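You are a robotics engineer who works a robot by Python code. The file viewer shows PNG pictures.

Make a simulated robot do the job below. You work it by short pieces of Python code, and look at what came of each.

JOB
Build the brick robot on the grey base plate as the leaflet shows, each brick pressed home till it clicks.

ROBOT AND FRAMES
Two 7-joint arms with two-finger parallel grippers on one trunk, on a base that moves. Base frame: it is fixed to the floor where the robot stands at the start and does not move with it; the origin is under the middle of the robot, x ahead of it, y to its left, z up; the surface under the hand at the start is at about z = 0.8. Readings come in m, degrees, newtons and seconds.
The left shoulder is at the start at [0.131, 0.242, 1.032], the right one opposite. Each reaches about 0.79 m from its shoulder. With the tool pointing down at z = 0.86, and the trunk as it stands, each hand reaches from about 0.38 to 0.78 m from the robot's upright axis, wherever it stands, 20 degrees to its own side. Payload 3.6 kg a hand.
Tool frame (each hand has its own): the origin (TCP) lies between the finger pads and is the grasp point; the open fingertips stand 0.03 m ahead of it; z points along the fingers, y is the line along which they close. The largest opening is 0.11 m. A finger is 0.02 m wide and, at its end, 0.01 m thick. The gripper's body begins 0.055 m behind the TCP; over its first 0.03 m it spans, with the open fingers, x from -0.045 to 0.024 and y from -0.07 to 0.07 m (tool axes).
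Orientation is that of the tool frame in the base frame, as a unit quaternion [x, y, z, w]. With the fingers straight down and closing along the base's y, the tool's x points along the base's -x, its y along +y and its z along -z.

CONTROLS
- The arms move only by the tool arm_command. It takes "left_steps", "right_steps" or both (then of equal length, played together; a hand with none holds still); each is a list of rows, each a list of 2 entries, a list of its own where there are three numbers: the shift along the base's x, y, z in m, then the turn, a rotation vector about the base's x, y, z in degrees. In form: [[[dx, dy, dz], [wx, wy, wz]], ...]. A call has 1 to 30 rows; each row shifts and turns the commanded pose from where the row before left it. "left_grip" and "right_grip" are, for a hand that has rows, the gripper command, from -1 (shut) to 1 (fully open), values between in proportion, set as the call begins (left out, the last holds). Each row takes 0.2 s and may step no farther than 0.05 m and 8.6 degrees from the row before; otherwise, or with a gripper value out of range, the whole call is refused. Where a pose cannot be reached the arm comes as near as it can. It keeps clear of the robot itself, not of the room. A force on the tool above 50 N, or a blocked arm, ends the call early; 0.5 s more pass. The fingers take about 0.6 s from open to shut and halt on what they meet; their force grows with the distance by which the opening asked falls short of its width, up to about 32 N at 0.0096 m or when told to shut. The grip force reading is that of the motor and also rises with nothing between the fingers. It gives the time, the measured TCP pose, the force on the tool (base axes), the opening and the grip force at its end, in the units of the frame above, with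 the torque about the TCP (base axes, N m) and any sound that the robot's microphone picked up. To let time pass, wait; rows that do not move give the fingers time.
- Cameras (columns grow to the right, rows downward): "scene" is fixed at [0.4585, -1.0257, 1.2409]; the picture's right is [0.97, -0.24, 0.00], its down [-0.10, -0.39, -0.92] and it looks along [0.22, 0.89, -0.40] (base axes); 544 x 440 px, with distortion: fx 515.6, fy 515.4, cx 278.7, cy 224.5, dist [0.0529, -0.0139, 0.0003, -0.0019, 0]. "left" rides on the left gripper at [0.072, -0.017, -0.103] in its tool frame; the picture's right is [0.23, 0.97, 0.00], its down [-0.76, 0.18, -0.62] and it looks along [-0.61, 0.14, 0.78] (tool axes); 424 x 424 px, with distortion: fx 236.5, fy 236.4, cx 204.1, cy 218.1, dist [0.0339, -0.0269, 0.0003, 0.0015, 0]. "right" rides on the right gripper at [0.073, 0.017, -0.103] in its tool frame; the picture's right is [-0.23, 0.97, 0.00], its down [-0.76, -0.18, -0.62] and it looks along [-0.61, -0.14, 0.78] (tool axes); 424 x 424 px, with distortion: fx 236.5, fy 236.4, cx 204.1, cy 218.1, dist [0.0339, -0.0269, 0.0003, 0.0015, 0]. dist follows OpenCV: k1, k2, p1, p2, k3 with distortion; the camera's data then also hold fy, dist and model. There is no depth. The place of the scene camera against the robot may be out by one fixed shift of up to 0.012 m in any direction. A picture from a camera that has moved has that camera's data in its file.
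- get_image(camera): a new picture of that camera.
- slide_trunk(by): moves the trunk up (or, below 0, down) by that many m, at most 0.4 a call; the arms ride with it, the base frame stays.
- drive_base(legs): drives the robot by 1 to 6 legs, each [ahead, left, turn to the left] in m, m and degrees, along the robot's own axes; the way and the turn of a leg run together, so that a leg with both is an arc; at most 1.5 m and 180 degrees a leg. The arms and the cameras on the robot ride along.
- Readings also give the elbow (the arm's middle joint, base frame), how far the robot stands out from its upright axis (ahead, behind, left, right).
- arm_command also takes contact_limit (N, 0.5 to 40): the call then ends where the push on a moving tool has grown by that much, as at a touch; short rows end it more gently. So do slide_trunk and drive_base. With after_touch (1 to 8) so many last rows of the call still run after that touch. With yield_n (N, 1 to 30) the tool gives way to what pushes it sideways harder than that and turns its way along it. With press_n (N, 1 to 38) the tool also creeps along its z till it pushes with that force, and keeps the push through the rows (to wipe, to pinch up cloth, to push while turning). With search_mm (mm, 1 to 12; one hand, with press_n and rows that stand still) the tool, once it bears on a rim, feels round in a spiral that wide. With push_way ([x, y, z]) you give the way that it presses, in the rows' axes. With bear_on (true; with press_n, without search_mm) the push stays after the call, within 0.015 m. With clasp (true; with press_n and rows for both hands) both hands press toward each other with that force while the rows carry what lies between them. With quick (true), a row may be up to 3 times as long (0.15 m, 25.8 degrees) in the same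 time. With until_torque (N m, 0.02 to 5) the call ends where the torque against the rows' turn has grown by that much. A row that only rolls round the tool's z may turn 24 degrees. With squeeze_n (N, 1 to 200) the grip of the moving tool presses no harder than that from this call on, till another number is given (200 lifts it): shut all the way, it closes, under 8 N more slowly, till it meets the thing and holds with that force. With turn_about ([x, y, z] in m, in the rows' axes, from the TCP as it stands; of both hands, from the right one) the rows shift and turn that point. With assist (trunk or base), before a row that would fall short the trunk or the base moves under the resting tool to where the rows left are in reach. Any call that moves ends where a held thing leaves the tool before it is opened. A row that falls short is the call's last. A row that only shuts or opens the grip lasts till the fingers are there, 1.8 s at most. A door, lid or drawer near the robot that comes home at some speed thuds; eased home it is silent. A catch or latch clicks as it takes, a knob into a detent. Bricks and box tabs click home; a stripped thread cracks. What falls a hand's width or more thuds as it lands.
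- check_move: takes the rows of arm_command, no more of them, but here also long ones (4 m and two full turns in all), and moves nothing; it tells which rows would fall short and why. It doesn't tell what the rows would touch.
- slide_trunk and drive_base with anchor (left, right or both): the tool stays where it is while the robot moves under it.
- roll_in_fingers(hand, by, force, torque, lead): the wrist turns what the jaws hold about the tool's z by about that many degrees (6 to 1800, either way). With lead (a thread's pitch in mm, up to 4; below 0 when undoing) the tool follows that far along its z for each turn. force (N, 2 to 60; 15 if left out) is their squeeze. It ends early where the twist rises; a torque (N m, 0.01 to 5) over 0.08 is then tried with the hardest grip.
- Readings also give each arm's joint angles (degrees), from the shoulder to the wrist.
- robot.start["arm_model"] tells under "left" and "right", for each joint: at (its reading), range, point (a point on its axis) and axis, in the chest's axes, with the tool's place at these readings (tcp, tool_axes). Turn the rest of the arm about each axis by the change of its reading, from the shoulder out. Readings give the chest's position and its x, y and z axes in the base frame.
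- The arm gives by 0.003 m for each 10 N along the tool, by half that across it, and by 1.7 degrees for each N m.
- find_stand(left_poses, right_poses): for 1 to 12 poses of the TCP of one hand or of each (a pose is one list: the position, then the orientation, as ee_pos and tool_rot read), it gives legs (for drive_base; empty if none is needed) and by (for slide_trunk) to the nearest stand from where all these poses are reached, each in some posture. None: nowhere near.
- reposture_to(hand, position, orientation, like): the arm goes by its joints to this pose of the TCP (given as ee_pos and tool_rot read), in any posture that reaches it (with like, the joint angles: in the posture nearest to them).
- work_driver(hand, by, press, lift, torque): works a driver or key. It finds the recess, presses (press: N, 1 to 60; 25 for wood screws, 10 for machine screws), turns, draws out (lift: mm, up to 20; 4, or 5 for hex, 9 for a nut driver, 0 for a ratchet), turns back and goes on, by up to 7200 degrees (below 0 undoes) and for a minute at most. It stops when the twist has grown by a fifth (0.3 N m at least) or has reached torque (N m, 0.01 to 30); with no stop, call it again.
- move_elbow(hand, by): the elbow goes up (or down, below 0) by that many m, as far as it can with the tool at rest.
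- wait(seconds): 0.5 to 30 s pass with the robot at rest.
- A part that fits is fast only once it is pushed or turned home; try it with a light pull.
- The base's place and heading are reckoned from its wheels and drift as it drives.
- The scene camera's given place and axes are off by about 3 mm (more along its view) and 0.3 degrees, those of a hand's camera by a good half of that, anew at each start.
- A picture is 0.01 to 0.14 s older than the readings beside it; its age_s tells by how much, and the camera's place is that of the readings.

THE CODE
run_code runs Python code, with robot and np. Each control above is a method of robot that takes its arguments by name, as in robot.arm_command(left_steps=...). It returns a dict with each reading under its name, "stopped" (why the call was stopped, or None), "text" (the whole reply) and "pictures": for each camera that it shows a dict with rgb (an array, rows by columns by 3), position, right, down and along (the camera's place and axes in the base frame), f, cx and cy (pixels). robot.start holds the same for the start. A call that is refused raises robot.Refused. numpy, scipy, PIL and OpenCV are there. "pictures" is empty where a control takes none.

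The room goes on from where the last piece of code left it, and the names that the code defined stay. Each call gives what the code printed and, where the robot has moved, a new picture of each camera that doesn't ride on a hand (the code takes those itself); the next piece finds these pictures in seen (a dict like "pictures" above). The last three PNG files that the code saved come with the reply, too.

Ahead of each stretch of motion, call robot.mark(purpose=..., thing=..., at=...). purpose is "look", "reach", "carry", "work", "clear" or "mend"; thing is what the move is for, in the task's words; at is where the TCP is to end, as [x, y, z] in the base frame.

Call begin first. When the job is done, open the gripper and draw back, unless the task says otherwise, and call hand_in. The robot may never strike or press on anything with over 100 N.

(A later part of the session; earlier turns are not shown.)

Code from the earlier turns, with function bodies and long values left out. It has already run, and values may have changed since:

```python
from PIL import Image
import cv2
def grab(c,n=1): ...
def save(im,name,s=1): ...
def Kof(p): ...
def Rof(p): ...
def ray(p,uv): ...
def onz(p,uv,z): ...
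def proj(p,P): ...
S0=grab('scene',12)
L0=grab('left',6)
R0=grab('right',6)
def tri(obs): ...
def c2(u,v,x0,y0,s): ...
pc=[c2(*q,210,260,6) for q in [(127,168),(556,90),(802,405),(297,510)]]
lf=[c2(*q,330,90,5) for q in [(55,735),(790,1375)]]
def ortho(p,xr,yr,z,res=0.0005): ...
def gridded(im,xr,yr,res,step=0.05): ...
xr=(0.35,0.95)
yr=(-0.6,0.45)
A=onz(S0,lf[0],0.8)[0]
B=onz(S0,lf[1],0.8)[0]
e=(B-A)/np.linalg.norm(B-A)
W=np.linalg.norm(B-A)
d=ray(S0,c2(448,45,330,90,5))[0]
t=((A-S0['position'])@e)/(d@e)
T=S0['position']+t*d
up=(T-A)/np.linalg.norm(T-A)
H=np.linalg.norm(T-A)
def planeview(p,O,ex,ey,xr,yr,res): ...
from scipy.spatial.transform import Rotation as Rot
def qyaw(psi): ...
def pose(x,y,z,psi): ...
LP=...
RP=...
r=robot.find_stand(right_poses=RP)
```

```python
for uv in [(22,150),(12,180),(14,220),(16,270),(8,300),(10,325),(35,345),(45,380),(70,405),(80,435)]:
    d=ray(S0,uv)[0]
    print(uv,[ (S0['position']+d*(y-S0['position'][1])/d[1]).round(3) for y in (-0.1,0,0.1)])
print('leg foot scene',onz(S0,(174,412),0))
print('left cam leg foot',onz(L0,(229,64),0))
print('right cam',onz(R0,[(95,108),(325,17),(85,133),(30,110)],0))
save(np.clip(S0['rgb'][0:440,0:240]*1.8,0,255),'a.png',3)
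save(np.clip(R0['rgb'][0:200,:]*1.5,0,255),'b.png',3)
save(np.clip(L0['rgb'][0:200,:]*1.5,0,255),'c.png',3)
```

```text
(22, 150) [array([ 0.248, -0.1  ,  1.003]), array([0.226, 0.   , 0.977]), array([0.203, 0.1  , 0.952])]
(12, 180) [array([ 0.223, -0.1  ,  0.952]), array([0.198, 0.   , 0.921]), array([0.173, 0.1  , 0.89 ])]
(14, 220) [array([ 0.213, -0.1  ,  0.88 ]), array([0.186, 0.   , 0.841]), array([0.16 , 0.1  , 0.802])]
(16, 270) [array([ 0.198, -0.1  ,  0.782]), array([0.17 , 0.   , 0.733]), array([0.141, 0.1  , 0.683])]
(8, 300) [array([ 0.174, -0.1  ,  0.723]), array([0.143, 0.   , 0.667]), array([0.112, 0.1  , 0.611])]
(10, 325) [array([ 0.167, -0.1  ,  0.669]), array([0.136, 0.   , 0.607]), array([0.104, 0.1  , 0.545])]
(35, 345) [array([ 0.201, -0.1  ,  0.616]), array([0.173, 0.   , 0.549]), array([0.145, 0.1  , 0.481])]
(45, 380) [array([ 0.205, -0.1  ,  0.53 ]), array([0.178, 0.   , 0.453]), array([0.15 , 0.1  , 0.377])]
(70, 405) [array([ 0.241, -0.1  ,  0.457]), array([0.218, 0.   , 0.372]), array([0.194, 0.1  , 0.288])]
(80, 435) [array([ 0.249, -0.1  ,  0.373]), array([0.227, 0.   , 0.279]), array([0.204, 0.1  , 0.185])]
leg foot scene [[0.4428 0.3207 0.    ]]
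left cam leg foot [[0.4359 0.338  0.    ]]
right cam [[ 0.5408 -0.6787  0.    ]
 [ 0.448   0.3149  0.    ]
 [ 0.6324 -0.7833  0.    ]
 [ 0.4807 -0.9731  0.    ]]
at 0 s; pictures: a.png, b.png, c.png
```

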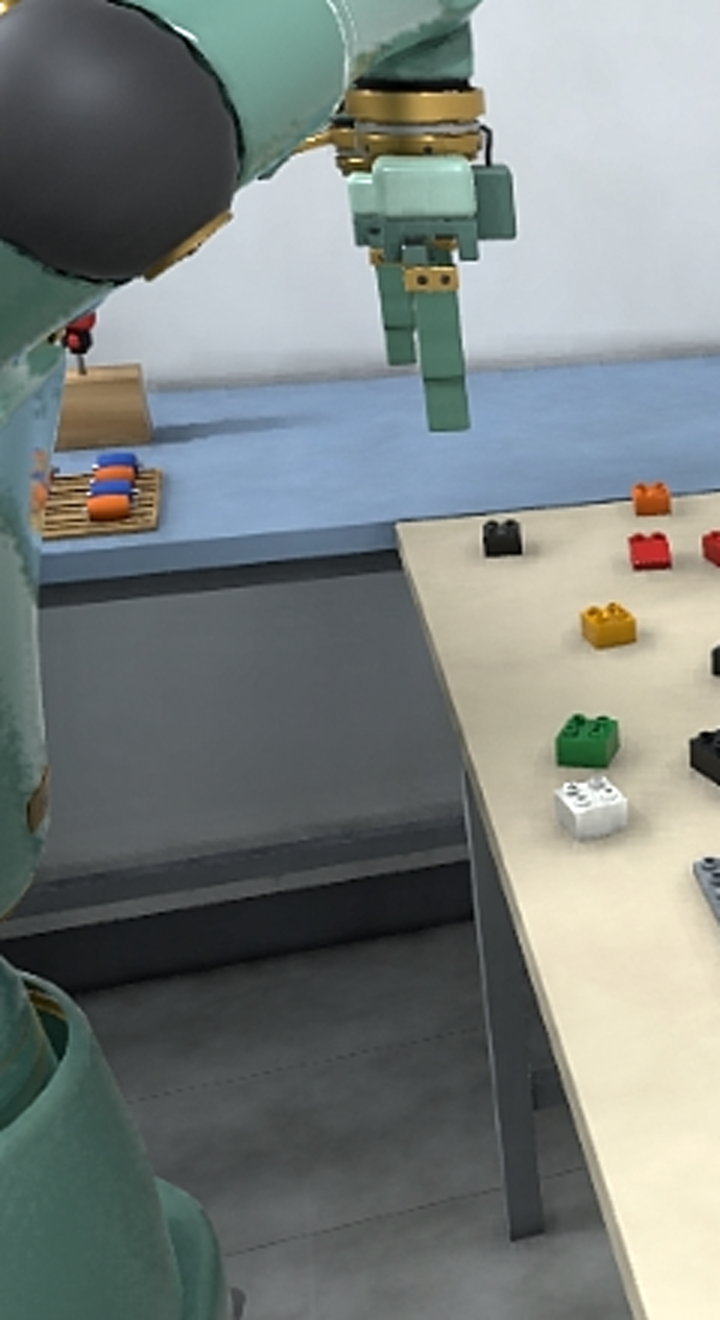

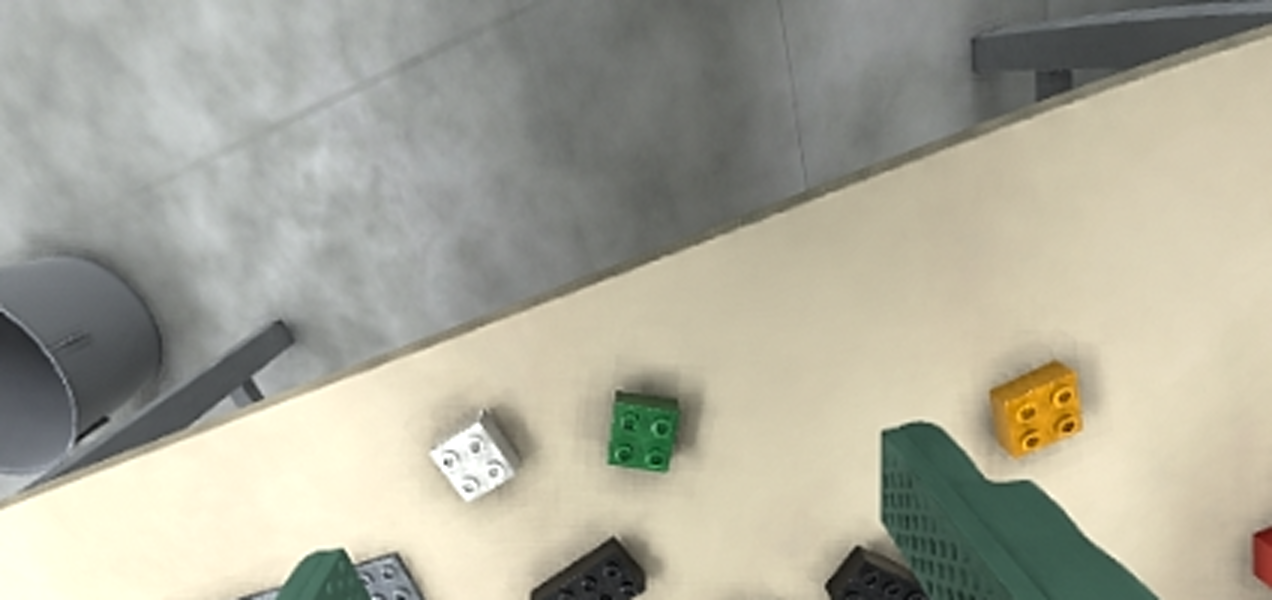

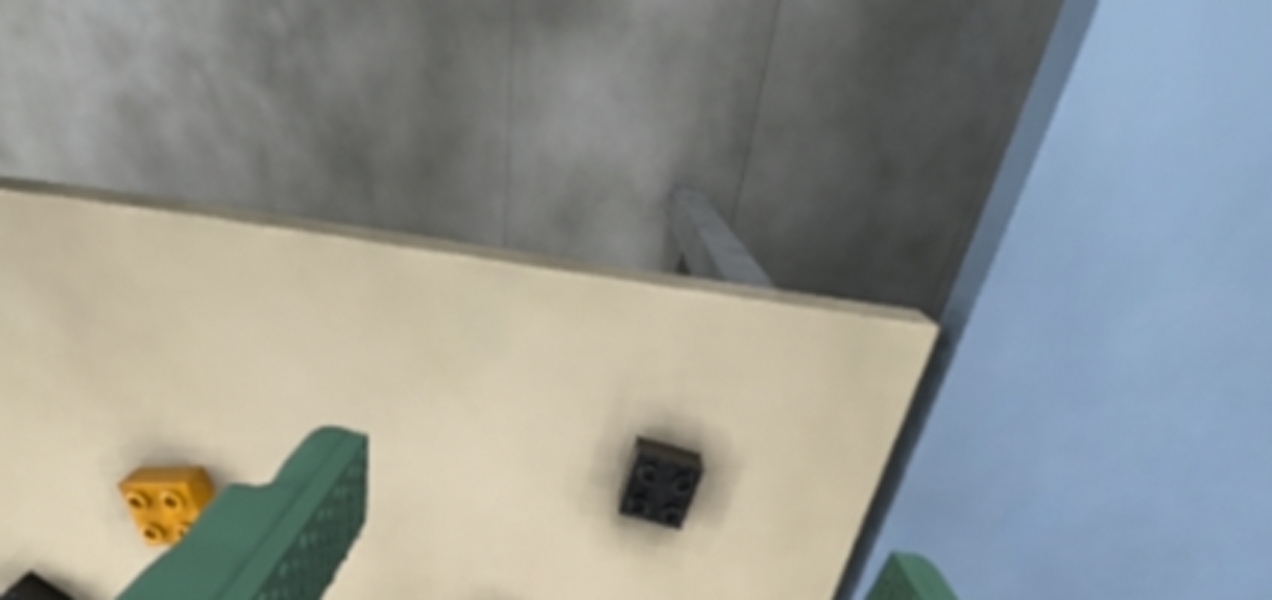

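```python
from scipy.optimize import least_squares
AM=robot.start['arm_model']
def rod(a,t):
    K=np.array([[0,-a[2],a[1]],[a[2],0,-a[0]],[-a[1],a[0],0]]); return np.eye(3)+np.sin(t)*K+(1-np.cos(t))*K@K
AMn={h:dict(at=np.array(AM[h]['at']),rng=np.array(AM[h]['range']),pt=np.array(AM[h]['point']),ax=np.array([np.array(a)/np.linalg.norm(a) for a in AM[h]['axis']]),tcp=np.array(AM[h]['tcp']),R=np.array(AM[h]['tool_axes']).T) for h in AM if h in('left','right')}
def fk(h,q):
    m=AMn[h]; R=np.eye(3); t=np.zeros(3); pts=[];axs=[]
    for i in range(7):
        pts.append(R@m['pt'][i]+t); axs.append(R@m['ax'][i])
        Ri=rod(m['ax'][i],np.radians(q[i]-m['at'][i])); ti=m['pt'][i]-Ri@m['pt'][i]
        t=R@ti+t; R=R@Ri
    return R@m['tcp']+t,R@m['R'],np.array(pts),np.array(axs)
CP=np.array(robot.start['chest position']); CA=np.array(robot.start['chest axes']).T
p_,R_,pts,_=fk('left',robot.start['left_joint angles']); print(CP+CA@p_,CA@R_,CP+CA@pts[3])
def Rz(a): return Rot.from_euler('z',a,degrees=True).as_matrix()
RDOWN=np.diag([-1.,1,-1])
def ik(h,P,R,q0,cp,ca,iters=60,elbow_up=0.0):
    m=AMn[h]; q=np.array(q0,float); Pc=ca.T@(P-cp); Rc=ca.T@R
    lo,hi=m['rng'][:,0],m['rng'][:,1]
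    for k in range(iters):
        p,Rr,pts,axs=fk(h,q)
        e=np.r_[Pc-p,0.2*Rot.from_matrix(Rc@Rr.T).as_rotvec()]
        J=np.r_[np.cross(axs,p-pts).T,0.2*axs.T]
        Ji=J.T@np.linalg.inv(J@J.T+1e-5*np.eye(6))
        g=np.radians(np.clip(lo+25-q,0,None)-np.clip(q-hi+25,0,None))*0.5*(k<iters-10)
        dq=Ji@e+(np.eye(7)-Ji@J)@g
        s=np.abs(dq).max()
        if s>0.3: dq*=0.3/s
        q=np.clip(q+np.degrees(dq),lo,hi)
        if s<1e-4: break
    p,Rr,pts,axs=fk(h,q)
    err=np.linalg.norm(np.r_[Pc-p,0.2*Rot.from_matrix(Rc@Rr.T).as_rotvec()])
    return q,err,cp+ca@pts[3]
def chest(bx,by,hd,dz=0):
    c0=CP-np.array([-0.0029,-0.0007,0]); return np.array([bx,by,dz])+Rz(hd)@c0,Rz(hd)@CA
TL={'K24b':(0.905,0.22,0.836,-30),'O2':(0.85,0.355,0.836,15),'O1':(0.615,0.347,0.836,0),'B28':(0.84,-0.04,0.836,0),'K22':(0.48,0.268,0.836,0),'Y1':(0.545,0.04,0.836,-70),'K26':(0.65,-0.02,0.836,-45),'RSb':(0.595,0.205,0.836,-90),'RSb2':(0.595,0.205,0.836,90),
'p0':(0.63,-0.40,0.84,5.8),'p1':(0.64,-0.42,1.02,-84),'p2':(0.64,-0.42,0.9,-84),'p3':(0.64,-0.33,0.9,5.8)}
TR={'W1':(0.59,-0.56,0.836,-20),'W2':(0.505,-0.232,0.836,10),'G':(0.51,-0.147,0.836,75),'K24a':(0.595,-0.197,0.836,115),'K24a2':(0.595,-0.197,0.836,-65),'RSa':(0.74,-0.2,0.836,-30),'Y1':(0.545,0.04,0.836,20),'p0':(0.63,-0.40,0.84,5.8),'p1':(0.64,-0.37,1.02,95.8),'p2':(0.64,-0.37,1.02,-84)}
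for st in [(0.17,-0.13,-20),(0.14,-0.10,-30)]:
    cp,ca=chest(*st); print(st)
    for h,T_ in (('left',TL),('right',TR)):
        for k,(x,y,z,psi) in T_.items():
            q,err,el=ik(h,np.array([x,y,z]),Rz(psi)@RDOWN,AMn[h]['at'],cp,ca)
            print(' ',h,k,q.round(0),round(err,4),el.round(2))
```

```text
[0.4212 0.233  1.0132] [[-0.9999 -0.0004 -0.0006]
 [-0.0004  1.      0.001 ]
 [ 0.0006  0.001  -0.9999]] [0.2998 0.4855 1.1313]
(0.17, -0.13, -20)
  left K24b [ 103.   66.  -83.   58.  123. -111.   19.] 0.0 [0.62 0.25 1.02]
  left O2 [ 121.   78. -109.   54.  129. -104.   43.] 0.0 [0.57 0.3  1.04]
  left O1 [ 136.  127. -102.  113.  130. -135.   57.] 0.0 [0.34 0.35 0.95]
  left B28 [ 106.   51.  -88.   89.  124. -110.   93.] 0.0 [0.66 0.19 1.02]
  left K22 [ 123.  147.  -93.  144.  133. -130.   60.] 0.0265 [0.22 0.32 0.97]
  left Y1 [ 102.   92.  -86.  144.  123. -108.   53.] 0.0998 [0.51 0.34 1.03]
  left K26 [ 103.   69.  -85.  136.  125. -111.   78.] 0.0 [0.61 0.27 1.02]
  left RSb [ 129.  122. -104.  139.  130. -125.   -7.] 0.0 [0.36 0.36 0.98]
  left RSb2 [ 79. 122. -73. 139. 119. -87. 154.] 0.0 [0.36 0.35 1.11]
  left p0 [ 111.   -6.  -94.   73.  127. -105.  138.] 0.0 [ 0.65 -0.11  1.04]
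  left p1 [ 123.  -16.  -74.   50.  147. -139.   58.] 0.0 [ 0.6  -0.15  1.12]
  left p2 [ 113.  -11.  -85.   63.  132. -118.   50.] 0.0 [ 0.63 -0.13  1.06]
  left p3 [ 123.    7.  -97.   90.  137. -103.  139.] 0.0 [ 0.67 -0.04  1.11]
  right W1 [ 132.   48. -122.  106. -104.   86. -154.] 0.0 [ 0.34 -0.68  1.11]
  right W2 [ 119.    7. -100.  123. -112.   92. -122.] 0.0 [ 0.5  -0.51  1.09]
  right G [ 134.  -12. -106.  110.  -92.   73. -172.] 0.0313 [ 0.5  -0.41  1.15]
  right K24a [ 131.   -6. -112.   99.  -90.   76. -172.] 0.2393 [ 0.5  -0.45  1.14]
  right K24a2 [ 113.   -1.  -96.   99. -117.  100.  -66.] 0.0 [ 0.52 -0.47  1.06]
  right RSa [ 110.  -16.  -95.   52. -118.  105. -135.] 0.0 [ 0.53 -0.39  1.04]
  right Y1 [ 108.  -23.  -91.   69. -124.  108. -145.] 0.1756 [ 0.52 -0.36  1.03]
  right p0 [ 130.   24. -118.  104.  -96.   80. -157.] 0.0 [ 0.44 -0.59  1.13]
  right p1 [ 144.   19. -106.   91.  -90.  107. -172.] 0.3202 [ 0.42 -0.56  1.2 ]
  right p2 [ 135.   21.  -93.   91. -105.  118.  -85.] 0.0 [ 0.44 -0.57  1.17]
(0.14, -0.1, -30)
  left K24b [ 112.   75.  -96.   56.  126. -107.   14.] 0.0 [0.62 0.24 1.03]
  left O2 [ 136.   87. -122.   51.  127. -106.   42.] 0.0 [0.57 0.29 1.04]
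  left O1 [ 130.  136.  -95.  111.  129. -134.   55.] 0.0 [0.33 0.34 0.95]
  left B28 [ 107.   62.  -90.   89.  125. -109.   91.] 0.0 [0.66 0.18 1.03]
  left K22 [ 127.  147.  -89.  144.  138. -140.   65.] 0.0838 [0.27 0.33 0.95]
  left Y1 [ 109.  104.  -93.  144.  123. -109.   50.] 0.0977 [0.49 0.34 1.03]
  left K26 [ 105.   81.  -88.  136.  124. -109.   75.] 0.0 [0.6  0.26 1.03]
  left RSb [ 129.  132. -100.  138.  132. -131.   -7.] 0.0 [0.35 0.35 0.96]
  left RSb2 [ 86. 132. -82. 138. 119. -87. 152.] 0.0 [0.36 0.35 1.11]
  left p0 [ 113.    6.  -98.   76.  128. -101.  137.] 0.0 [ 0.65 -0.11  1.06]
  left p1 [ 122.   -4.  -76.   54.  148. -140.   60.] 0.0 [ 0.61 -0.15  1.11]
  left p2 [ 108.    1.  -78.   66.  129. -126.   55.] 0.0 [ 0.63 -0.14  1.04]
  left p3 [ 122.   19.  -98.   92.  136. -104.  140.] 0.0 [ 0.67 -0.04  1.1 ]
  right W1 [ 127.   26. -122.   82.  -92.   83. -167.] 0.0 [ 0.32 -0.62  1.11]
  right W2 [ 118.   -0.  -98.  109. -112.   94. -140.] 0.0 [ 0.42 -0.5   1.08]
  right G [ 131.  -18. -106.   98.  -91.   77. -172.] 0.0924 [ 0.43 -0.4   1.14]
  right K24a [ 127.  -16. -110.   81.  -90.   82. -172.] 0.3033 [ 0.43 -0.42  1.12]
  right K24a2 [ 111.  -13.  -94.   81. -119.  104.  -84.] 0.0 [ 0.44 -0.44  1.04]
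  right RSa [ -66.  -23.  -79.    2.  -88.   11. -172.] 1.2211 [-0.03 -0.11  1.  ]
  right Y1 [ 111.  -23.  -93.   63. -118.  104. -153.] 0.233 [ 0.45 -0.39  1.05]
  right p0 [ 127.    7. -117.   81.  -90.   83. -172.] 0.0085 [ 0.39 -0.54  1.12]
  right p1 [ 140.    1. -107.   66.  -90.  110. -172.] 0.3822 [ 0.38 -0.49  1.19]
  right p2 [ 134.    3.  -96.   66. -104.  119. -103.] 0.0 [ 0.39 -0.5   1.17]
at 0 s; pictures: none, as the robot has not moved
```

```python
th=np.radians(-25.3); V=np.array([[np.sin(th),-(1-np.cos(th))],[1-np.cos(th),np.sin(th)]])/th
ab=np.linalg.solve(V,[0.163,-0.109]); print(ab)
robot.mark(purpose='reach',thing='black 2x4 brick',at=[0.50,-0.43,1.06])
r=robot.drive_base(legs=[[float(ab[0]),float(ab[1]),-25.3]]); print(r['text'])
ST=r
L1=grab('left',5); R1=grab('right',5)
save(L1['rgb'],'a.png',2); save(R1['rgb'],'b.png',2)
```

```text
[ 0.1844 -0.0712]
time_s: 3.4
left_ee_pos: [0.6448, -0.0771, 1.0128]
left_tool_rot: [0.215, 0.977, 0.0, -0.001]
left_contact_force: [0.6, 0.4, -0.3]
left_wrist_torque: [0.02, 0.02, 0.02]
left_finger_gap: 0.1098
left_finger_force: 0.1
left_joint angles: [138.8, 56.6, -90.0, 123.2, 163.8, -127.2, 114.8]
left_elbow: [0.641, 0.2025, 1.1297]
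right_ee_pos: [0.5118, -0.4337, 1.0605]
right_tool_rot: [0.215, 0.977, 0.0, -0.001]
right_contact_force: [-0.1, 0.5, 0.1]
right_wrist_torque: [0.01, 0.01, -0.02]
right_finger_gap: 0.1101
right_finger_force: 0.1
right_joint angles: [145.3, 37.7, -93.7, 108.4, -98.1, 122.3, -149.8]
right_elbow: [0.3002, -0.6252, 1.1919]
trunk travel left (down, up): [-0.151, 0.612]
robot x, y, heading: [0.1621, -0.1107, -25.0]
stands out: [0.508, 0.32, 0.548, 0.471]
chest position: [0.2668, -0.1563, 1.038]
chest axes: [[0.8618, -0.4005, -0.3112], [0.4214, 0.9069, -0.0001], [0.2823, -0.131, 0.9503]]
at 3 s; pictures: scene, a.png, b.png
```

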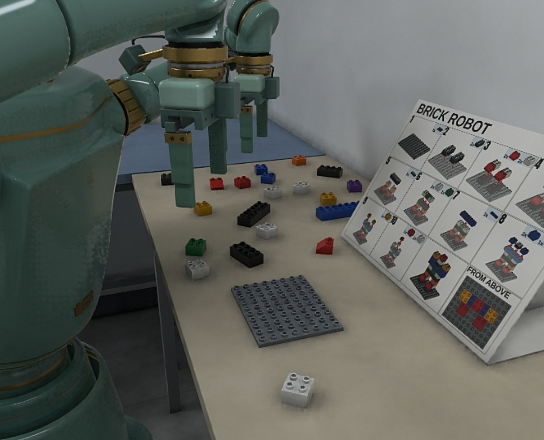

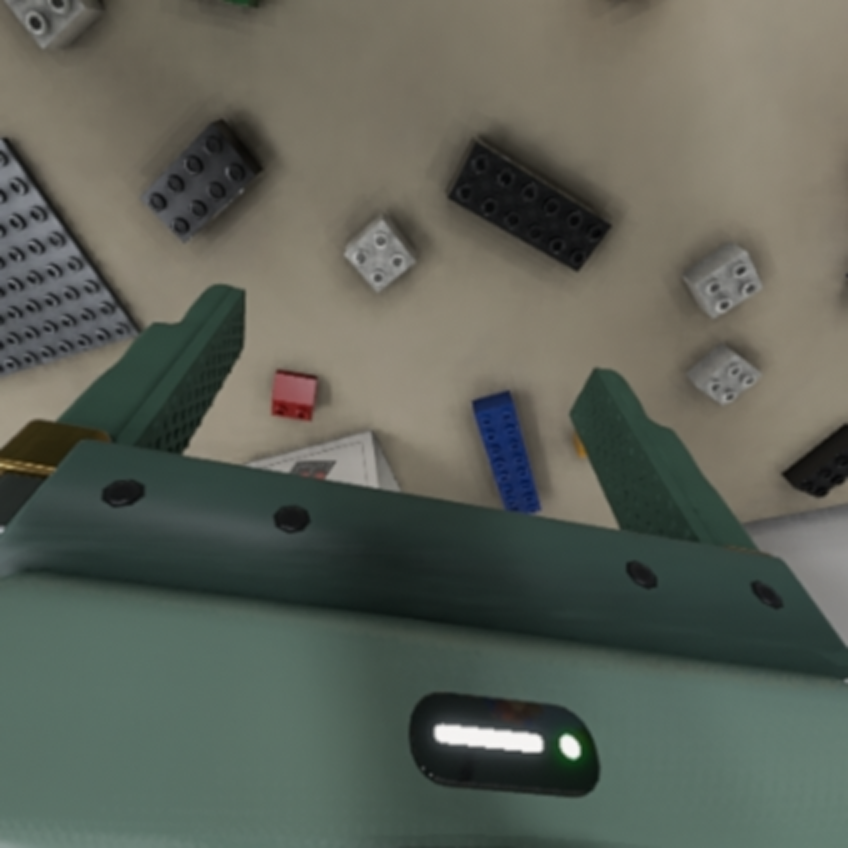

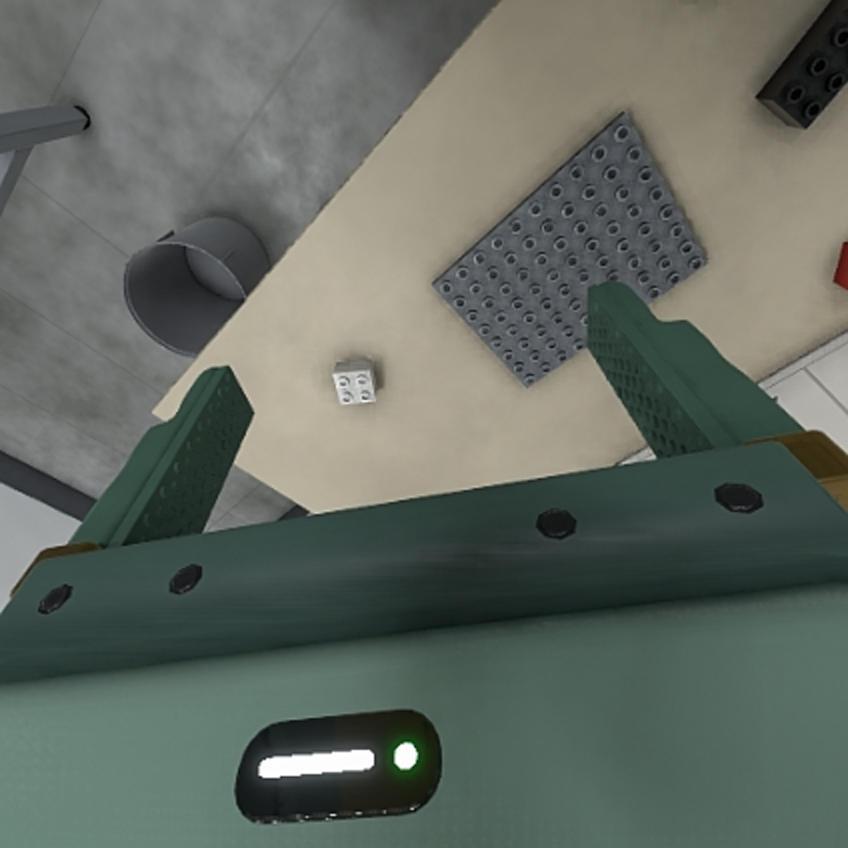

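```python
xr=(0.53,0.72);yr=(-0.48,-0.26)
save(gridded(ortho(R1,xr,yr,0.805,0.0002)*1.3,xr,yr,0.0002),'a.png')
save(R1['rgb'][40:210,200:370]*1.3,'b.png',6)
xr=(0.45,0.98);yr=(-0.40,0.30)
save(gridded(ortho(L1,xr,yr,0.819,0.0005)*1.3,xr,yr,0.0005),'c.png')
```

```text
at 3 s; pictures: a.png, b.png, c.png
```

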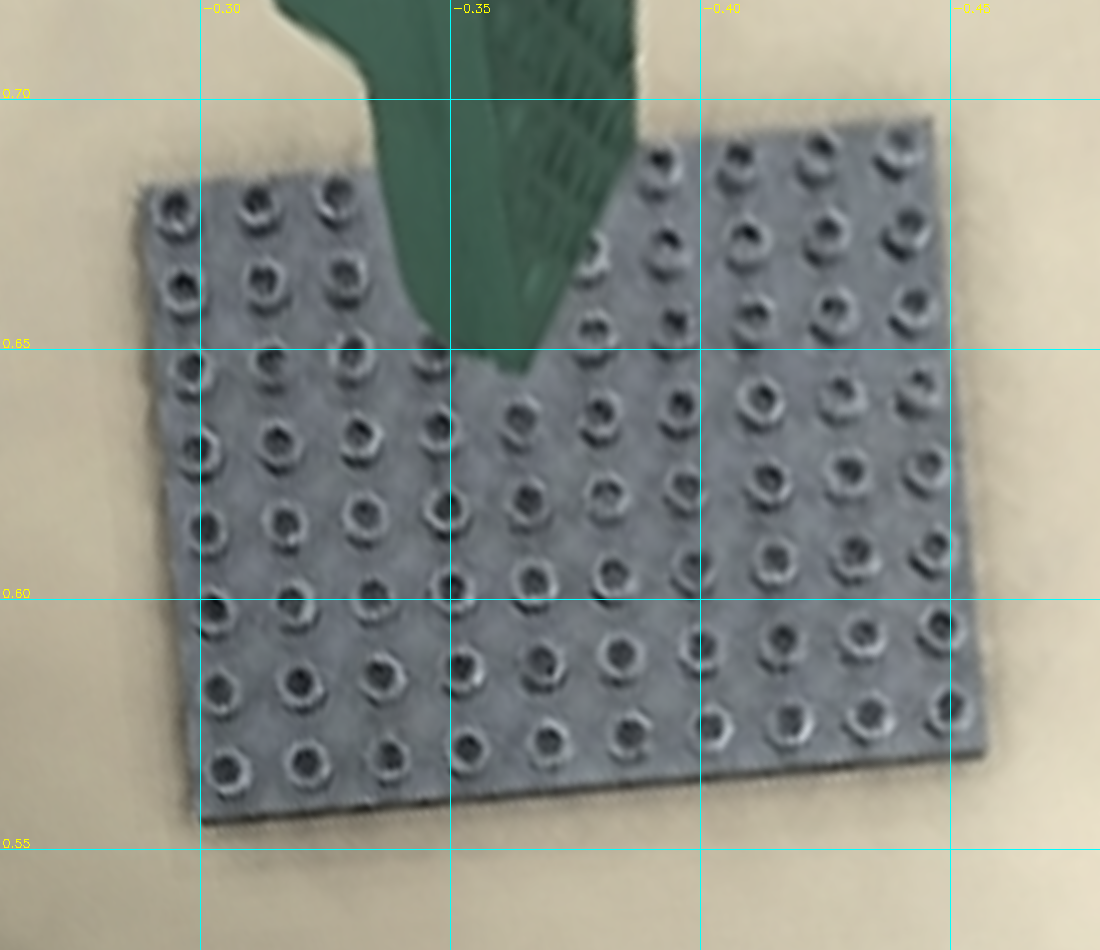

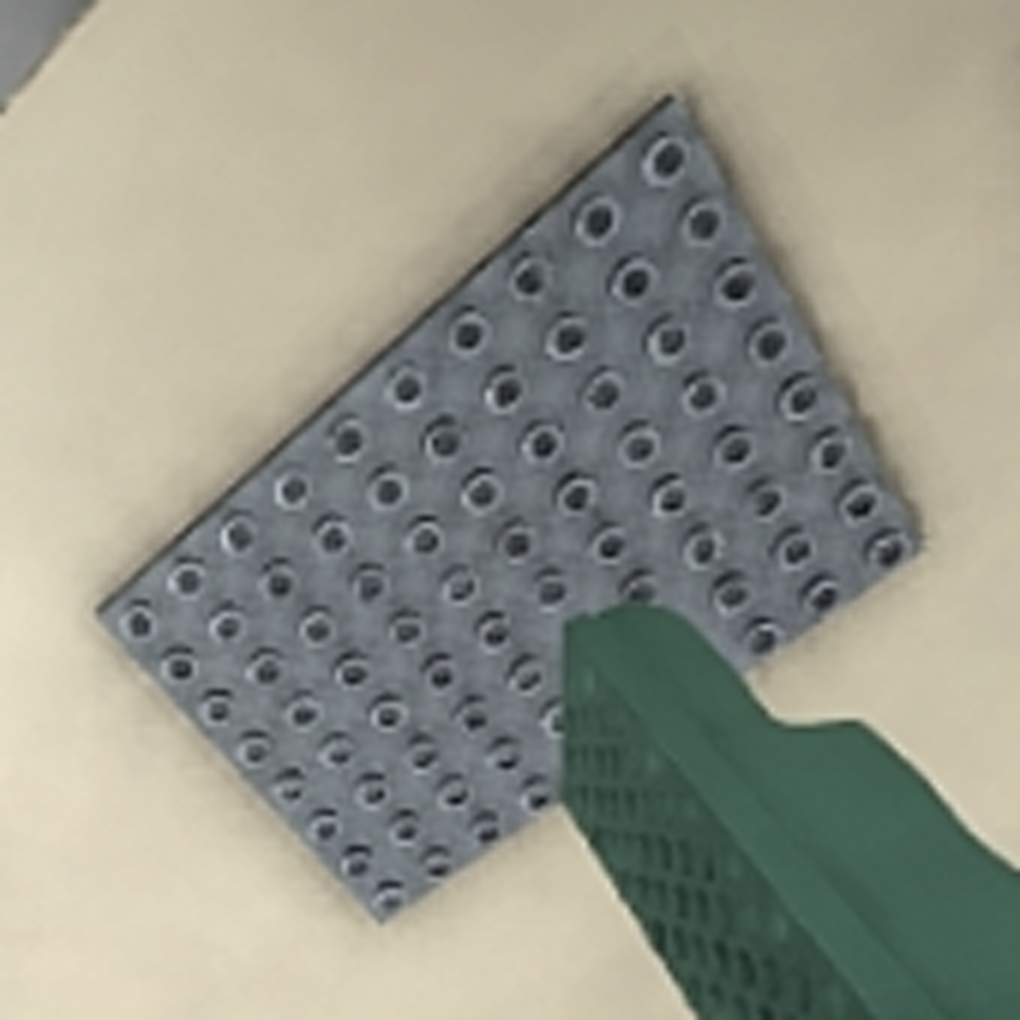

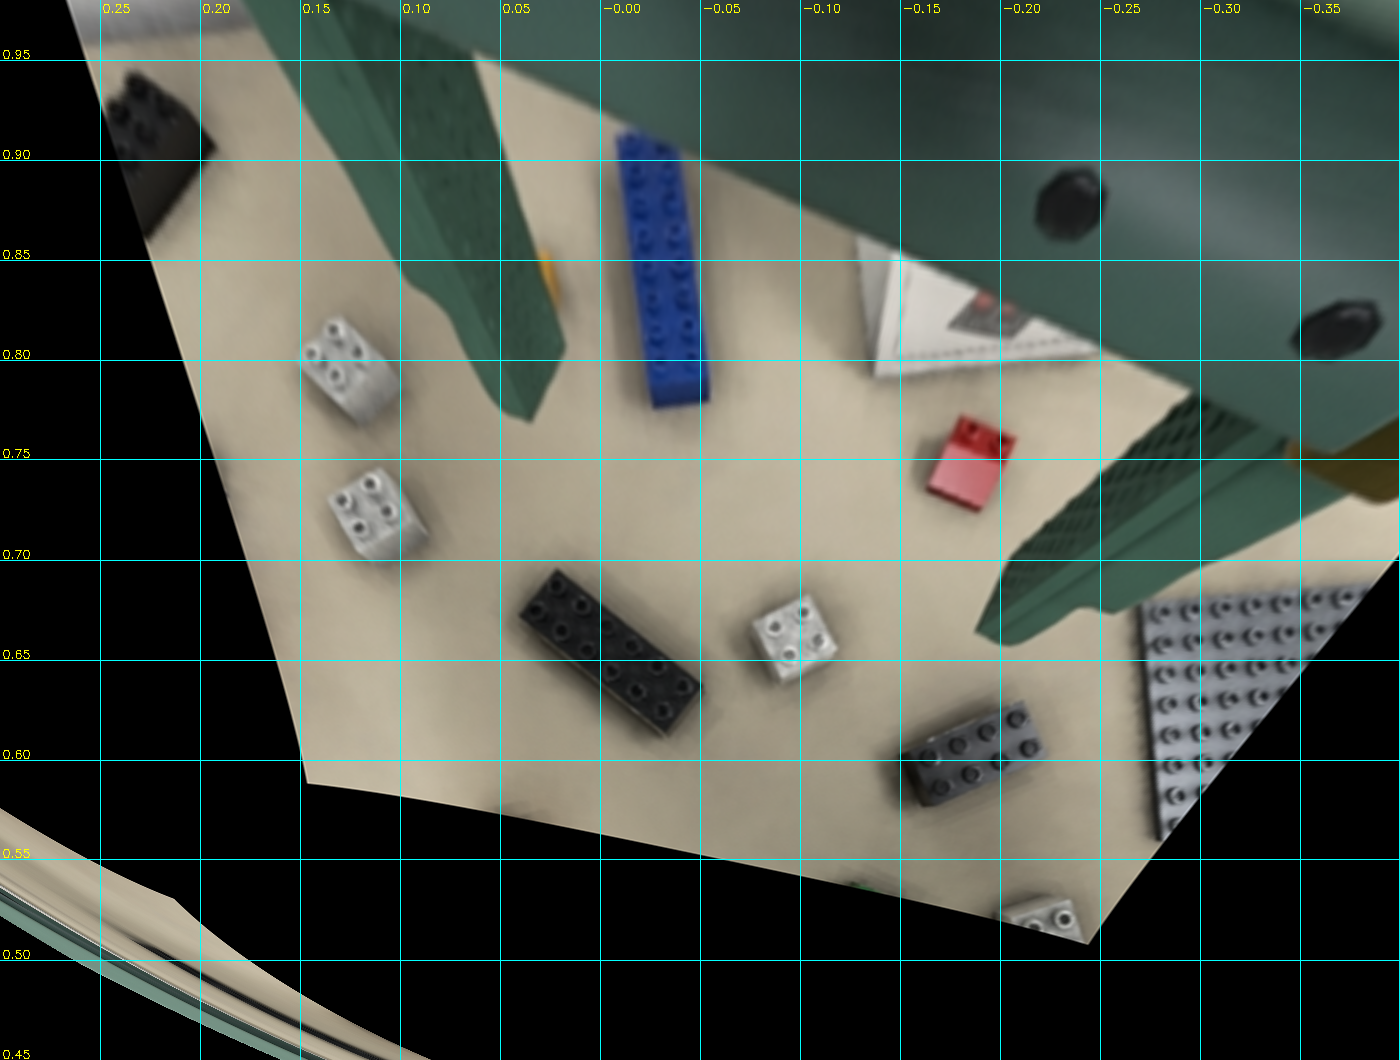

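```python
from scipy.optimize import minimize
from scipy.ndimage import map_coordinates, gaussian_filter
PIT=0.016; BH=0.0192; SH=0.0045; SR=0.0047; SI=0.003
def seg(a,b,step=0.0015,trim=0.001):
    a=np.array(a,float);b=np.array(b,float);L=np.linalg.norm(b-a);t=(b-a)/L
    s=np.linspace(trim,L-trim,max(2,int(L/step))); return a+s[:,None]*t,np.tile(t,(len(s),1))
def circ(c,r,n=14):
    a=np.arange(n)*2*np.pi/n
    return np.array(c)+r*np.c_[np.cos(a),np.sin(a),0*a],np.c_[-np.sin(a),np.cos(a),0*a]
def model(nx,ny,cam,h=BH,slope=False,studs=True,sides=True,skip=None):
    """brick frame: origin = middle of top face; cam = camera position in the brick frame. slope falls toward -x"""
    a=nx*PIT/2-0.0001;b=ny*PIT/2-0.0001; E=[]
    if not slope:
        V=np.array([[-a,-b,0],[a,-b,0],[a,b,0],[-a,b,0],[-a,-b,-h],[a,-b,-h],[a,b,-h],[-a,b,-h]])
        F=[[0,1,2,3],[4,5,1,0],[5,6,2,1],[6,7,3,2],[7,4,0,3]]
        if not sides: F=F[:1]
    else:
        l=-h+SLIP
        V=np.array([[0,-b,0],[a,-b,0],[a,b,0],[0,b,0],[-a,-b,-h],[a,-b,-h],[a,b,-h],[-a,b,-h],[-a,-b,l],[-a,b,l]])
        F=[[0,1,2,3],[4,5,1,0,8],[5,6,2,1],[6,7,9,3,2],[7,4,8,9],[8,0,3,9]]
    es=set()
    for f in F:
        n=np.cross(V[f[1]]-V[f[0]],V[f[2]]-V[f[1]])
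        if n@(cam-V[f[0]])>0:
            for i in range(len(f)): es.add(tuple(sorted((f[i],f[(i+1)%len(f)]))))
    for i,j in es: E.append(seg(V[i],V[j]))
    C=[((i-(nx-1)/2)*PIT,(j-(ny-1)/2)*PIT) for i in range(nx) for j in range(ny) if not(slope and i==0)]
    if skip: C=[c for c in C if not skip(*c)]
    P=np.vstack([e[0] for e in E]);T=np.vstack([e[1] for e in E])
    # hide box edges behind studs
    vis=np.ones(len(P),bool); D=cam-P
    for zz in (0.001,0.003,SH):
        Q=P+D*((zz-P[:,2])/D[:,2])[:,None]
        for c in C: vis&=np.hypot(Q[:,0]-c[0],Q[:,1]-c[1])>SR+0.0003
    P=P[vis];T=T[vis];kind=[np.zeros(len(P))]
    if studs:
        E=[]
        for c in C:
            E.append(circ((c[0],c[1],SH),SR)); kind.append(np.ones(14))
            E.append(circ((c[0],c[1],SH),SI,12)); kind.append(np.full(12,2))
        P=np.vstack([P]+[e[0] for e in E]);T=np.vstack([T]+[e[1] for e in E])
    return P,T,np.concatenate(kind)
SLIP=0.005
def gripmask(p):
    im=gaussian_filter(p['rgb'].astype(np.float32),(1,1,0)); r_,g_,b_=im[...,0],im[...,1],im[...,2]
    m=(g_>r_*1.17+1)&(g_>b_*1.03)&(b_>r_*1.02)&(g_<r_*1.9+6)&(g_<b_*1.42)
    m=cv2.morphologyEx(m.astype(np.uint8),cv2.MORPH_OPEN,np.ones((3,3),np.uint8))
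    return cv2.dilate(m,np.ones((5,5),np.uint8))>0
def prep(p,sig):
    key=('g',sig)
    if key not in p:
        im=np.sqrt(p['rgb'].astype(np.float32)+4)
        p[key]=[(gaussian_filter(im[...,c],sig,order=(0,1)),gaussian_filter(im[...,c],sig,order=(1,0))) for c in range(3)]
    if 'mask' not in p: p['mask']=gripmask(p)
    return p[key]
def place_pts(P,T,x):
    R=Rz(x[3]); return P@R.T+x[:3],T@R.T
def escore(p,P,T,sig):
    G=prep(p,sig); uv=proj(p,P); t=proj(p,P+T*1e-4)-uv; t/=np.linalg.norm(t,axis=1)[:,None]+1e-12
    co=[uv[:,1],uv[:,0]]; s=0; s2=0
    for gx,gy in G:
        a=map_coordinates(gx,co,order=1);b=map_coordinates(gy,co,order=1)
        s=s+(-t[:,1]*a+t[:,0]*b)**2; s2=s2+(t[:,0]*a+t[:,1]*b)**2
    return np.sqrt(np.sqrt(s)+0.02)-0.5*np.sqrt(np.sqrt(s2)+0.02)
def visible(p,P):
    prep(p,0.8); uv=np.round(proj(p,P)).astype(int); H,W=p['mask'].shape
    ok=(uv[:,0]>2)&(uv[:,0]<W-3)&(uv[:,1]>2)&(uv[:,1]<H-3)
    ok[ok]=~p['mask'][uv[ok,1],uv[ok,0]]; return ok
def fit(p,x0,nx,ny,free=(0,1,3),rng=0.004,arng=6,**kw):
    x=np.array(x0,float); sc=np.array([0.001,0.001,0.001,1.5]); free=list(free)
    def build(x):
        P,T,k=model(nx,ny,Rz(x[3]).T@(p['position']-x[:3]),**kw); ok=visible(p,place_pts(P,T,x)[0]); return P[ok],T[ok]
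    P,T=build(x)
    if rng>0:
        best=(-1e9,x); g=np.arange(-rng,rng+1e-9,0.001)
        sub=slice(None,None,max(1,len(P)//300))
        for da in np.arange(-arng,arng+0.1,3):
            for dx in g:
                for dy in g:
                    y=x+[dx,dy,0,da]; s=escore(p,*place_pts(P[sub],T[sub],y),1.0).mean()
                    if s>best[0]: best=(s,y)
        x=best[1]
    for sig in (1.0,0.7):
        P,T=build(x)
        def f(d):
            y=x.copy(); y[free]+=d*sc[free]; return -escore(p,*place_pts(P,T,y),sig).mean()
        n=len(free); o=minimize(f,np.zeros(n),method='Nelder-Mead',options=dict(initial_simplex=np.r_[np.zeros((1,n)),0.5*np.eye(n)],xatol=0.01,fatol=1e-6))
        x=x.copy(); x[free]+=o.x*sc[free]
    return x,-o.fun
def overlay(p,items,name=None,s=None,pad=14,gain=1.0,gamma=0.7):
    UV=[]
    for x,nx,ny,kw in items:
        x=np.array(x,float)
        P,T,k=model(nx,ny,Rz(x[3]).T@(p['position']-x[:3]),**kw); UV.append(proj(p,place_pts(P,T,x)[0]))
    a=np.vstack(UV); H,W=p['rgb'].shape[:2]
    x0,y0=np.clip(a.min(0)-pad,0,[W-10,H-10]).astype(int); x1,y1=np.clip(a.max(0)+pad,10,[W,H]).astype(int)
    if s is None: s=max(1,min(10,int(750/max(x1-x0,y1-y0))))
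    im=255*(np.clip(p['rgb'][y0:y1,x0:x1]*gain,0,255)/255)**gamma
    im=np.clip(cv2.resize(im.astype(np.float32),None,fx=s,fy=s,interpolation=cv2.INTER_CUBIC),0,255).astype(np.uint8); raw=im.copy()
    for i,uv in enumerate(UV):
        for u,v in uv: cv2.circle(im,(int(round((u-x0+.5)*s-.5)),int(round((v-y0+.5)*s-.5))),1,[(255,0,255),(0,255,255),(255,255,0),(0,255,0)][i%4],-1)
    out=np.hstack([raw,im])
    if name: Image.fromarray(out).save(name)
    return out
xp,s=fit(R1,[0.6255,-0.3725,0.8045,5.0],8,10,free=(0,1,2,3),rng=0,h=0.004); print(xp,s)
overlay(R1,[(xp,8,10,dict(h=0.004))],'a.png')
xk,s=fit(L1,[0.603,-0.187,0.819,-67],4,2); print(xk,s)
xk2,s=fit(L1,xk,4,2,free=(0,1,2,3),rng=0); print(xk2,s)
overlay(L1,[(xk,4,2,{})],'b.png')
xw,s=fit(L1,[0.662,-0.097,0.819,30],2,2); print(xw,s)
overlay(L1,[(xw,2,2,{})],'c.png')
print(fit(L1,xp,8,10,free=(0,1,2,3),rng=0.003,arng=0,h=0.004))
```

```text
[ 0.6268 -0.3731  0.8048  5.0521] 0.6969643024796549
[  0.6034  -0.1878   0.819  -66.1696] 0.6173339617480453
[  0.6038  -0.1893   0.8156 -66.0871] 0.6262069392462266
[ 0.6622 -0.0974  0.819  27.1138] 0.7206582743306271
(array([ 0.6301, -0.3812,  0.798 ,  4.8911]), np.float64(0.6802762123120886))
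at 3 s; pictures: a.png, b.png, c.png
```

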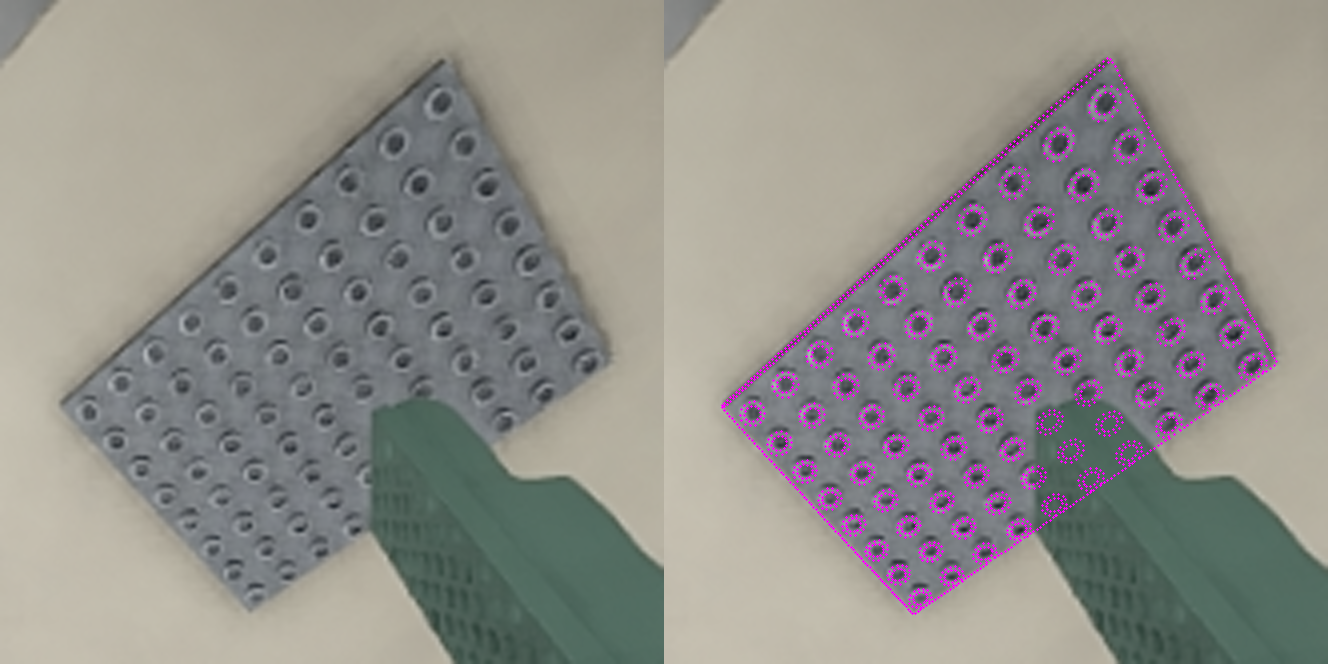

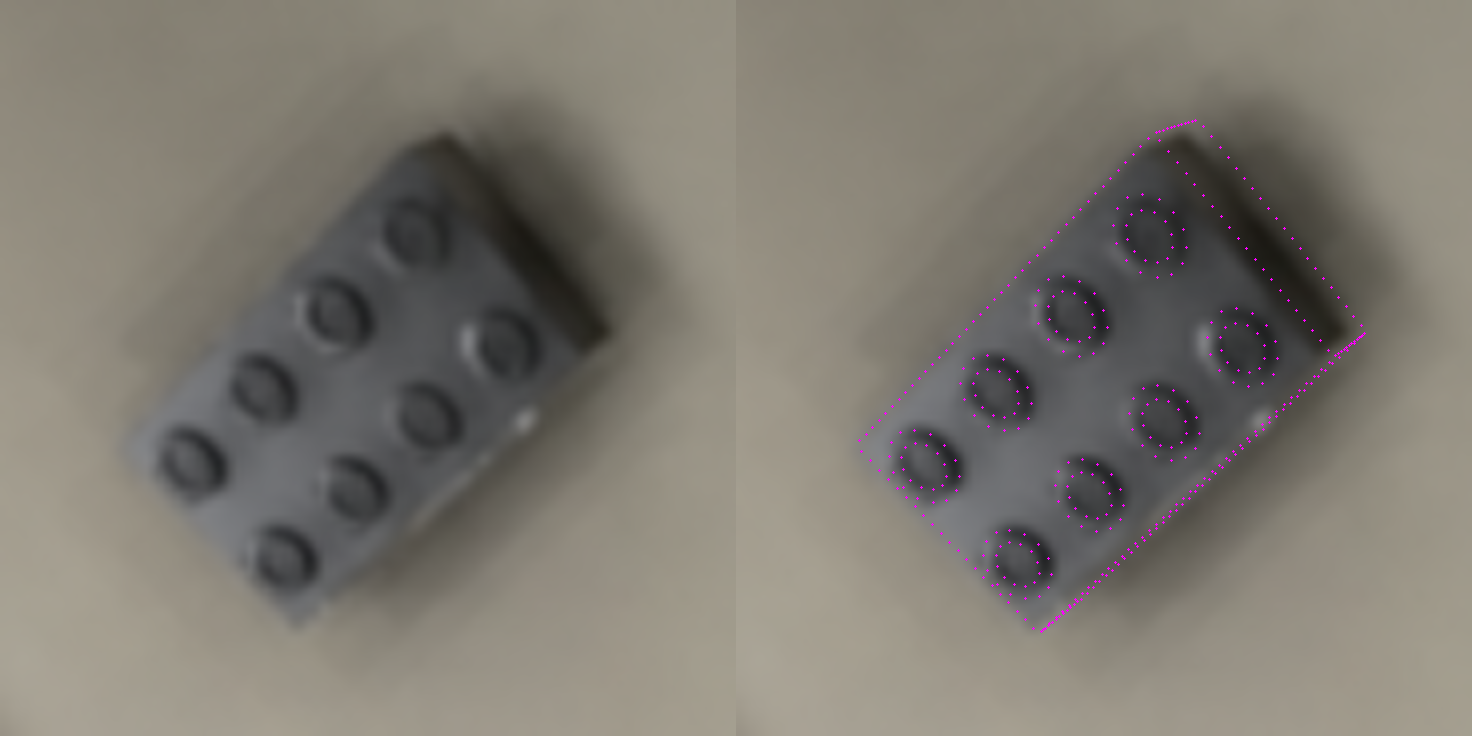

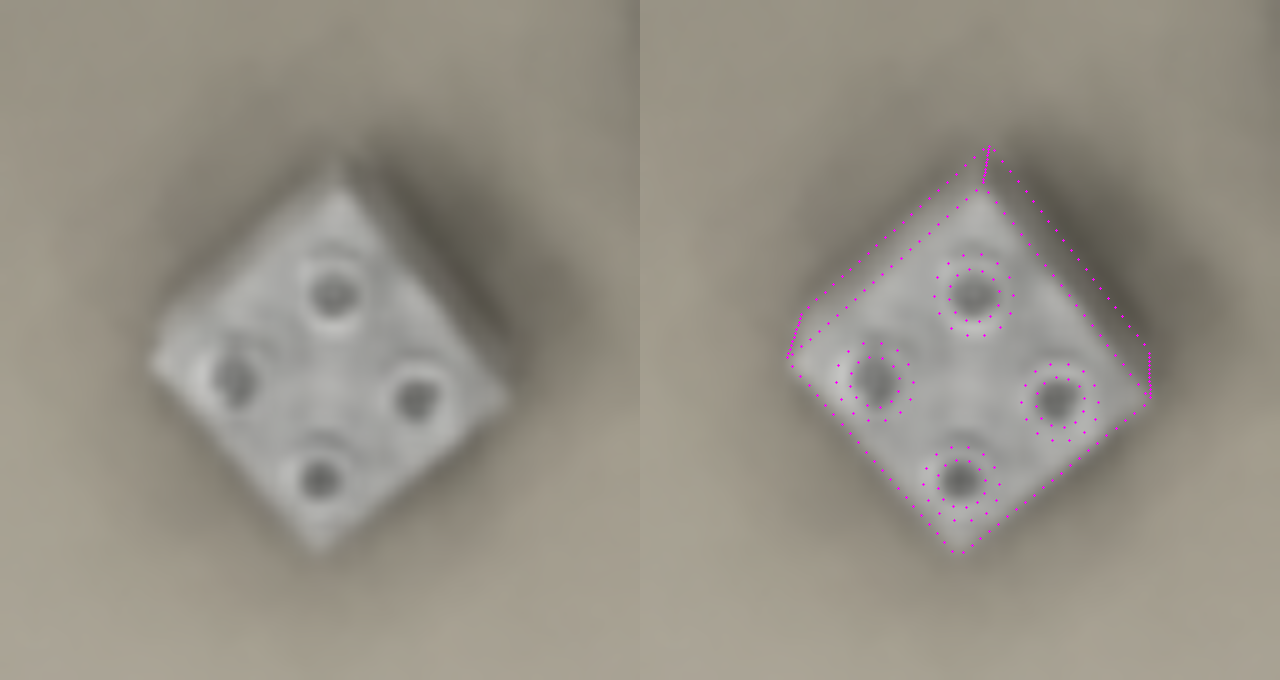

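```python
from scipy.interpolate import CubicSpline
def upd(r):
    global ST
    if 'left_ee_pos' in r: ST=r
    return r
def pos(h): return np.array(ST[h+'_ee_pos'],float)
def rotm(h): return Rot.from_quat(ST[h+'_tool_rot']).as_matrix()
PSI={'left':-25.,'right':-25.}
def yaw(h):
    M=rotm(h)@RDOWN.T; a=np.degrees(np.arctan2(M[1,0]-M[0,1],M[0,0]+M[1,1]))
    a+=360*np.round((PSI[h]-a)/360); PSI[h]=a; return a
def tilt(h): 
    return np.degrees(Rot.from_matrix(rotm(h)@(Rz(yaw(h))@RDOWN).T).as_rotvec())
def dense(pts,rad=0.04):
    pts=[np.array(p,float) for p in pts]; out=[pts[0]]
    for i in range(1,len(pts)-1):
        a,b,c=pts[i-1],pts[i],pts[i+1]; la,lc=np.linalg.norm(b-a),np.linalg.norm(c-b)
        if la<1e-6 or lc<1e-6: continue
        s=b+(a-b)/la*min(rad,la*(0.6 if i==1 else 0.5)); e_=b+(c-b)/lc*min(rad,lc*(0.6 if i==len(pts)-2 else 0.5))
        for t in np.linspace(0,1,12): out.append((1-t)**2*s+2*t*(1-t)*b+t*t*e_)
    out.append(pts[-1]); return np.array(out)
def ease(t,a=0.25):
    v=1/(1-a); t=np.clip(t,0,1)
    return np.where(t<a,v*t*t/(2*a),np.where(t>1-a,1-v*(1-t)**2/(2*a),v*(t-a/2)))
def plan(h,wps,psi=None,n=None,vmax=0.042,ywin=(0,1),rad=0.04,level=True,start=None,nmin=2):
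    p0,y0=(pos(h),yaw(h)) if start is None else start
    D=dense([p0]+list(wps),rad); s=np.r_[0,np.cumsum(np.linalg.norm(np.diff(D,axis=0),axis=1))]
    dy=0 if psi is None else psi-y0
    if n is None: n=int(max(nmin,np.ceil(s[-1]/vmax/0.75),np.ceil(abs(dy)/8.2/0.8/(ywin[1]-ywin[0]))))
    t=np.arange(n+1)/n; u=ease(t)*s[-1]
    P=np.c_[[np.interp(u,s,D[:,k]) for k in range(3)]].T
    Y=dy*ease((t-ywin[0])/(ywin[1]-ywin[0]),0.2)
    tl=tilt(h) if (level and start is None) else np.zeros(3)
    rows=[]
    for i in range(n):
        w=Rz(Y[i+1]-Y[i])
        if i==0: w=w@Rot.from_rotvec(-np.radians(tl)).as_matrix()
        rows.append([[float(v) for v in P[i+1]-P[i]],[float(v) for v in np.degrees(Rot.from_matrix(w).as_rotvec())]])
    return rows
def brief(r,hs=('left','right')):
    for h in hs:
        print(h,'pos',pos(h),'yaw %.2f'%yaw(h),'tilt',tilt(h)[:2].round(2),'F',r[h+'_contact_force'],'T',r[h+'_wrist_torque'],'gap',r[h+'_finger_gap'],'fg',r[h+'_finger_force'],'q',np.round(r[h+'_joint angles']).astype(int).tolist(),'elb',np.round(r[h+'_elbow'],2).tolist())
    known=('time_s','left_','right_','trunk travel','robot x','stands out','chest ')
    ex=[l for l in r['text'].split('\n') if not l.startswith(known)]
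    print('  t',r['time_s'],'stopped',r['stopped'],ex)
Z3=[[0.,0.,0.],[0.,0.,0.]]
def run(h,rows,grip=None,quiet=False,**kw):
    r=None
    for i in range(0,len(rows),30):
        a={h+'_steps':rows[i:i+30]}
        if grip is not None: a[h+'_grip']=float(grip)
        PSI[h]+=sum(x[1][2] for x in rows[i:i+30])
        r=upd(robot.arm_command(**a,**kw))
        if r['stopped']: break
    if not quiet or r['stopped']: brief(r,(h,))
    return r
def run2(lrows,rrows,lg=None,rg=None,**kw):
    n=max(len(lrows),len(rrows)); lrows=lrows+[Z3]*(n-len(lrows)); rrows=rrows+[Z3]*(n-len(rrows))
    for i in range(0,n,30):
        a=dict(left_steps=lrows[i:i+30],right_steps=rrows[i:i+30])
        if lg is not None:a['left_grip']=float(lg)
        if rg is not None:a['right_grip']=float(rg)
        PSI['left']+=sum(x[1][2] for x in a['left_steps']); PSI['right']+=sum(x[1][2] for x in a['right_steps'])
        r=upd(robot.arm_command(**a,**kw))
        if r['stopped']: break
    brief(r); return r
def chk(h,rows): print(robot.check_move(**{h+'_steps':rows})['text'])
def mark(p,t,at): robot.mark(purpose=p,thing=t,at=[float(v) for v in at])
xw1,s=fit(R1,[0.595,-0.558,0.819,-20],2,2,rng=0.008,arng=12); print(xw1,s); overlay(R1,[(xw1,2,2,{})],'a.png')
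lr=plan('left',[[0.6035,-0.188,0.906]],-66.2)
rr=plan('right',[[0.43,-0.62,1.0]],-70)
print(len(lr),len(rr)); chk('left',lr); chk('right',rr)
def far(h,seq):
    p,y=pos(h),yaw(h); rows=[]
    for q,psi in seq:
        rows.append([[float(v) for v in np.array(q)-p],[0,0,float(psi-y)]]); p,y=np.array(q),psi
    chk(h,rows)
far('left',[([0.6035,-0.188,0.836],-66),([0.6035,-0.188,0.9],-66),([0.624,-0.341,0.87],5),([0.624,-0.341,0.84],5),([0.624,-0.341,0.92],5),([0.905,0.24,0.92],-35),([0.905,0.24,0.836],-35),([0.905,0.24,0.92],-35),([0.63,-0.405,0.9],5),([0.63,-0.405,0.84],5)])
```

```text
[  0.596   -0.5599   0.819  -32.8089] 0.7640065736586332
7 7
every row is in reach
every row is in reach
every row is in reach
at 3 s; pictures: scene, a.png
```

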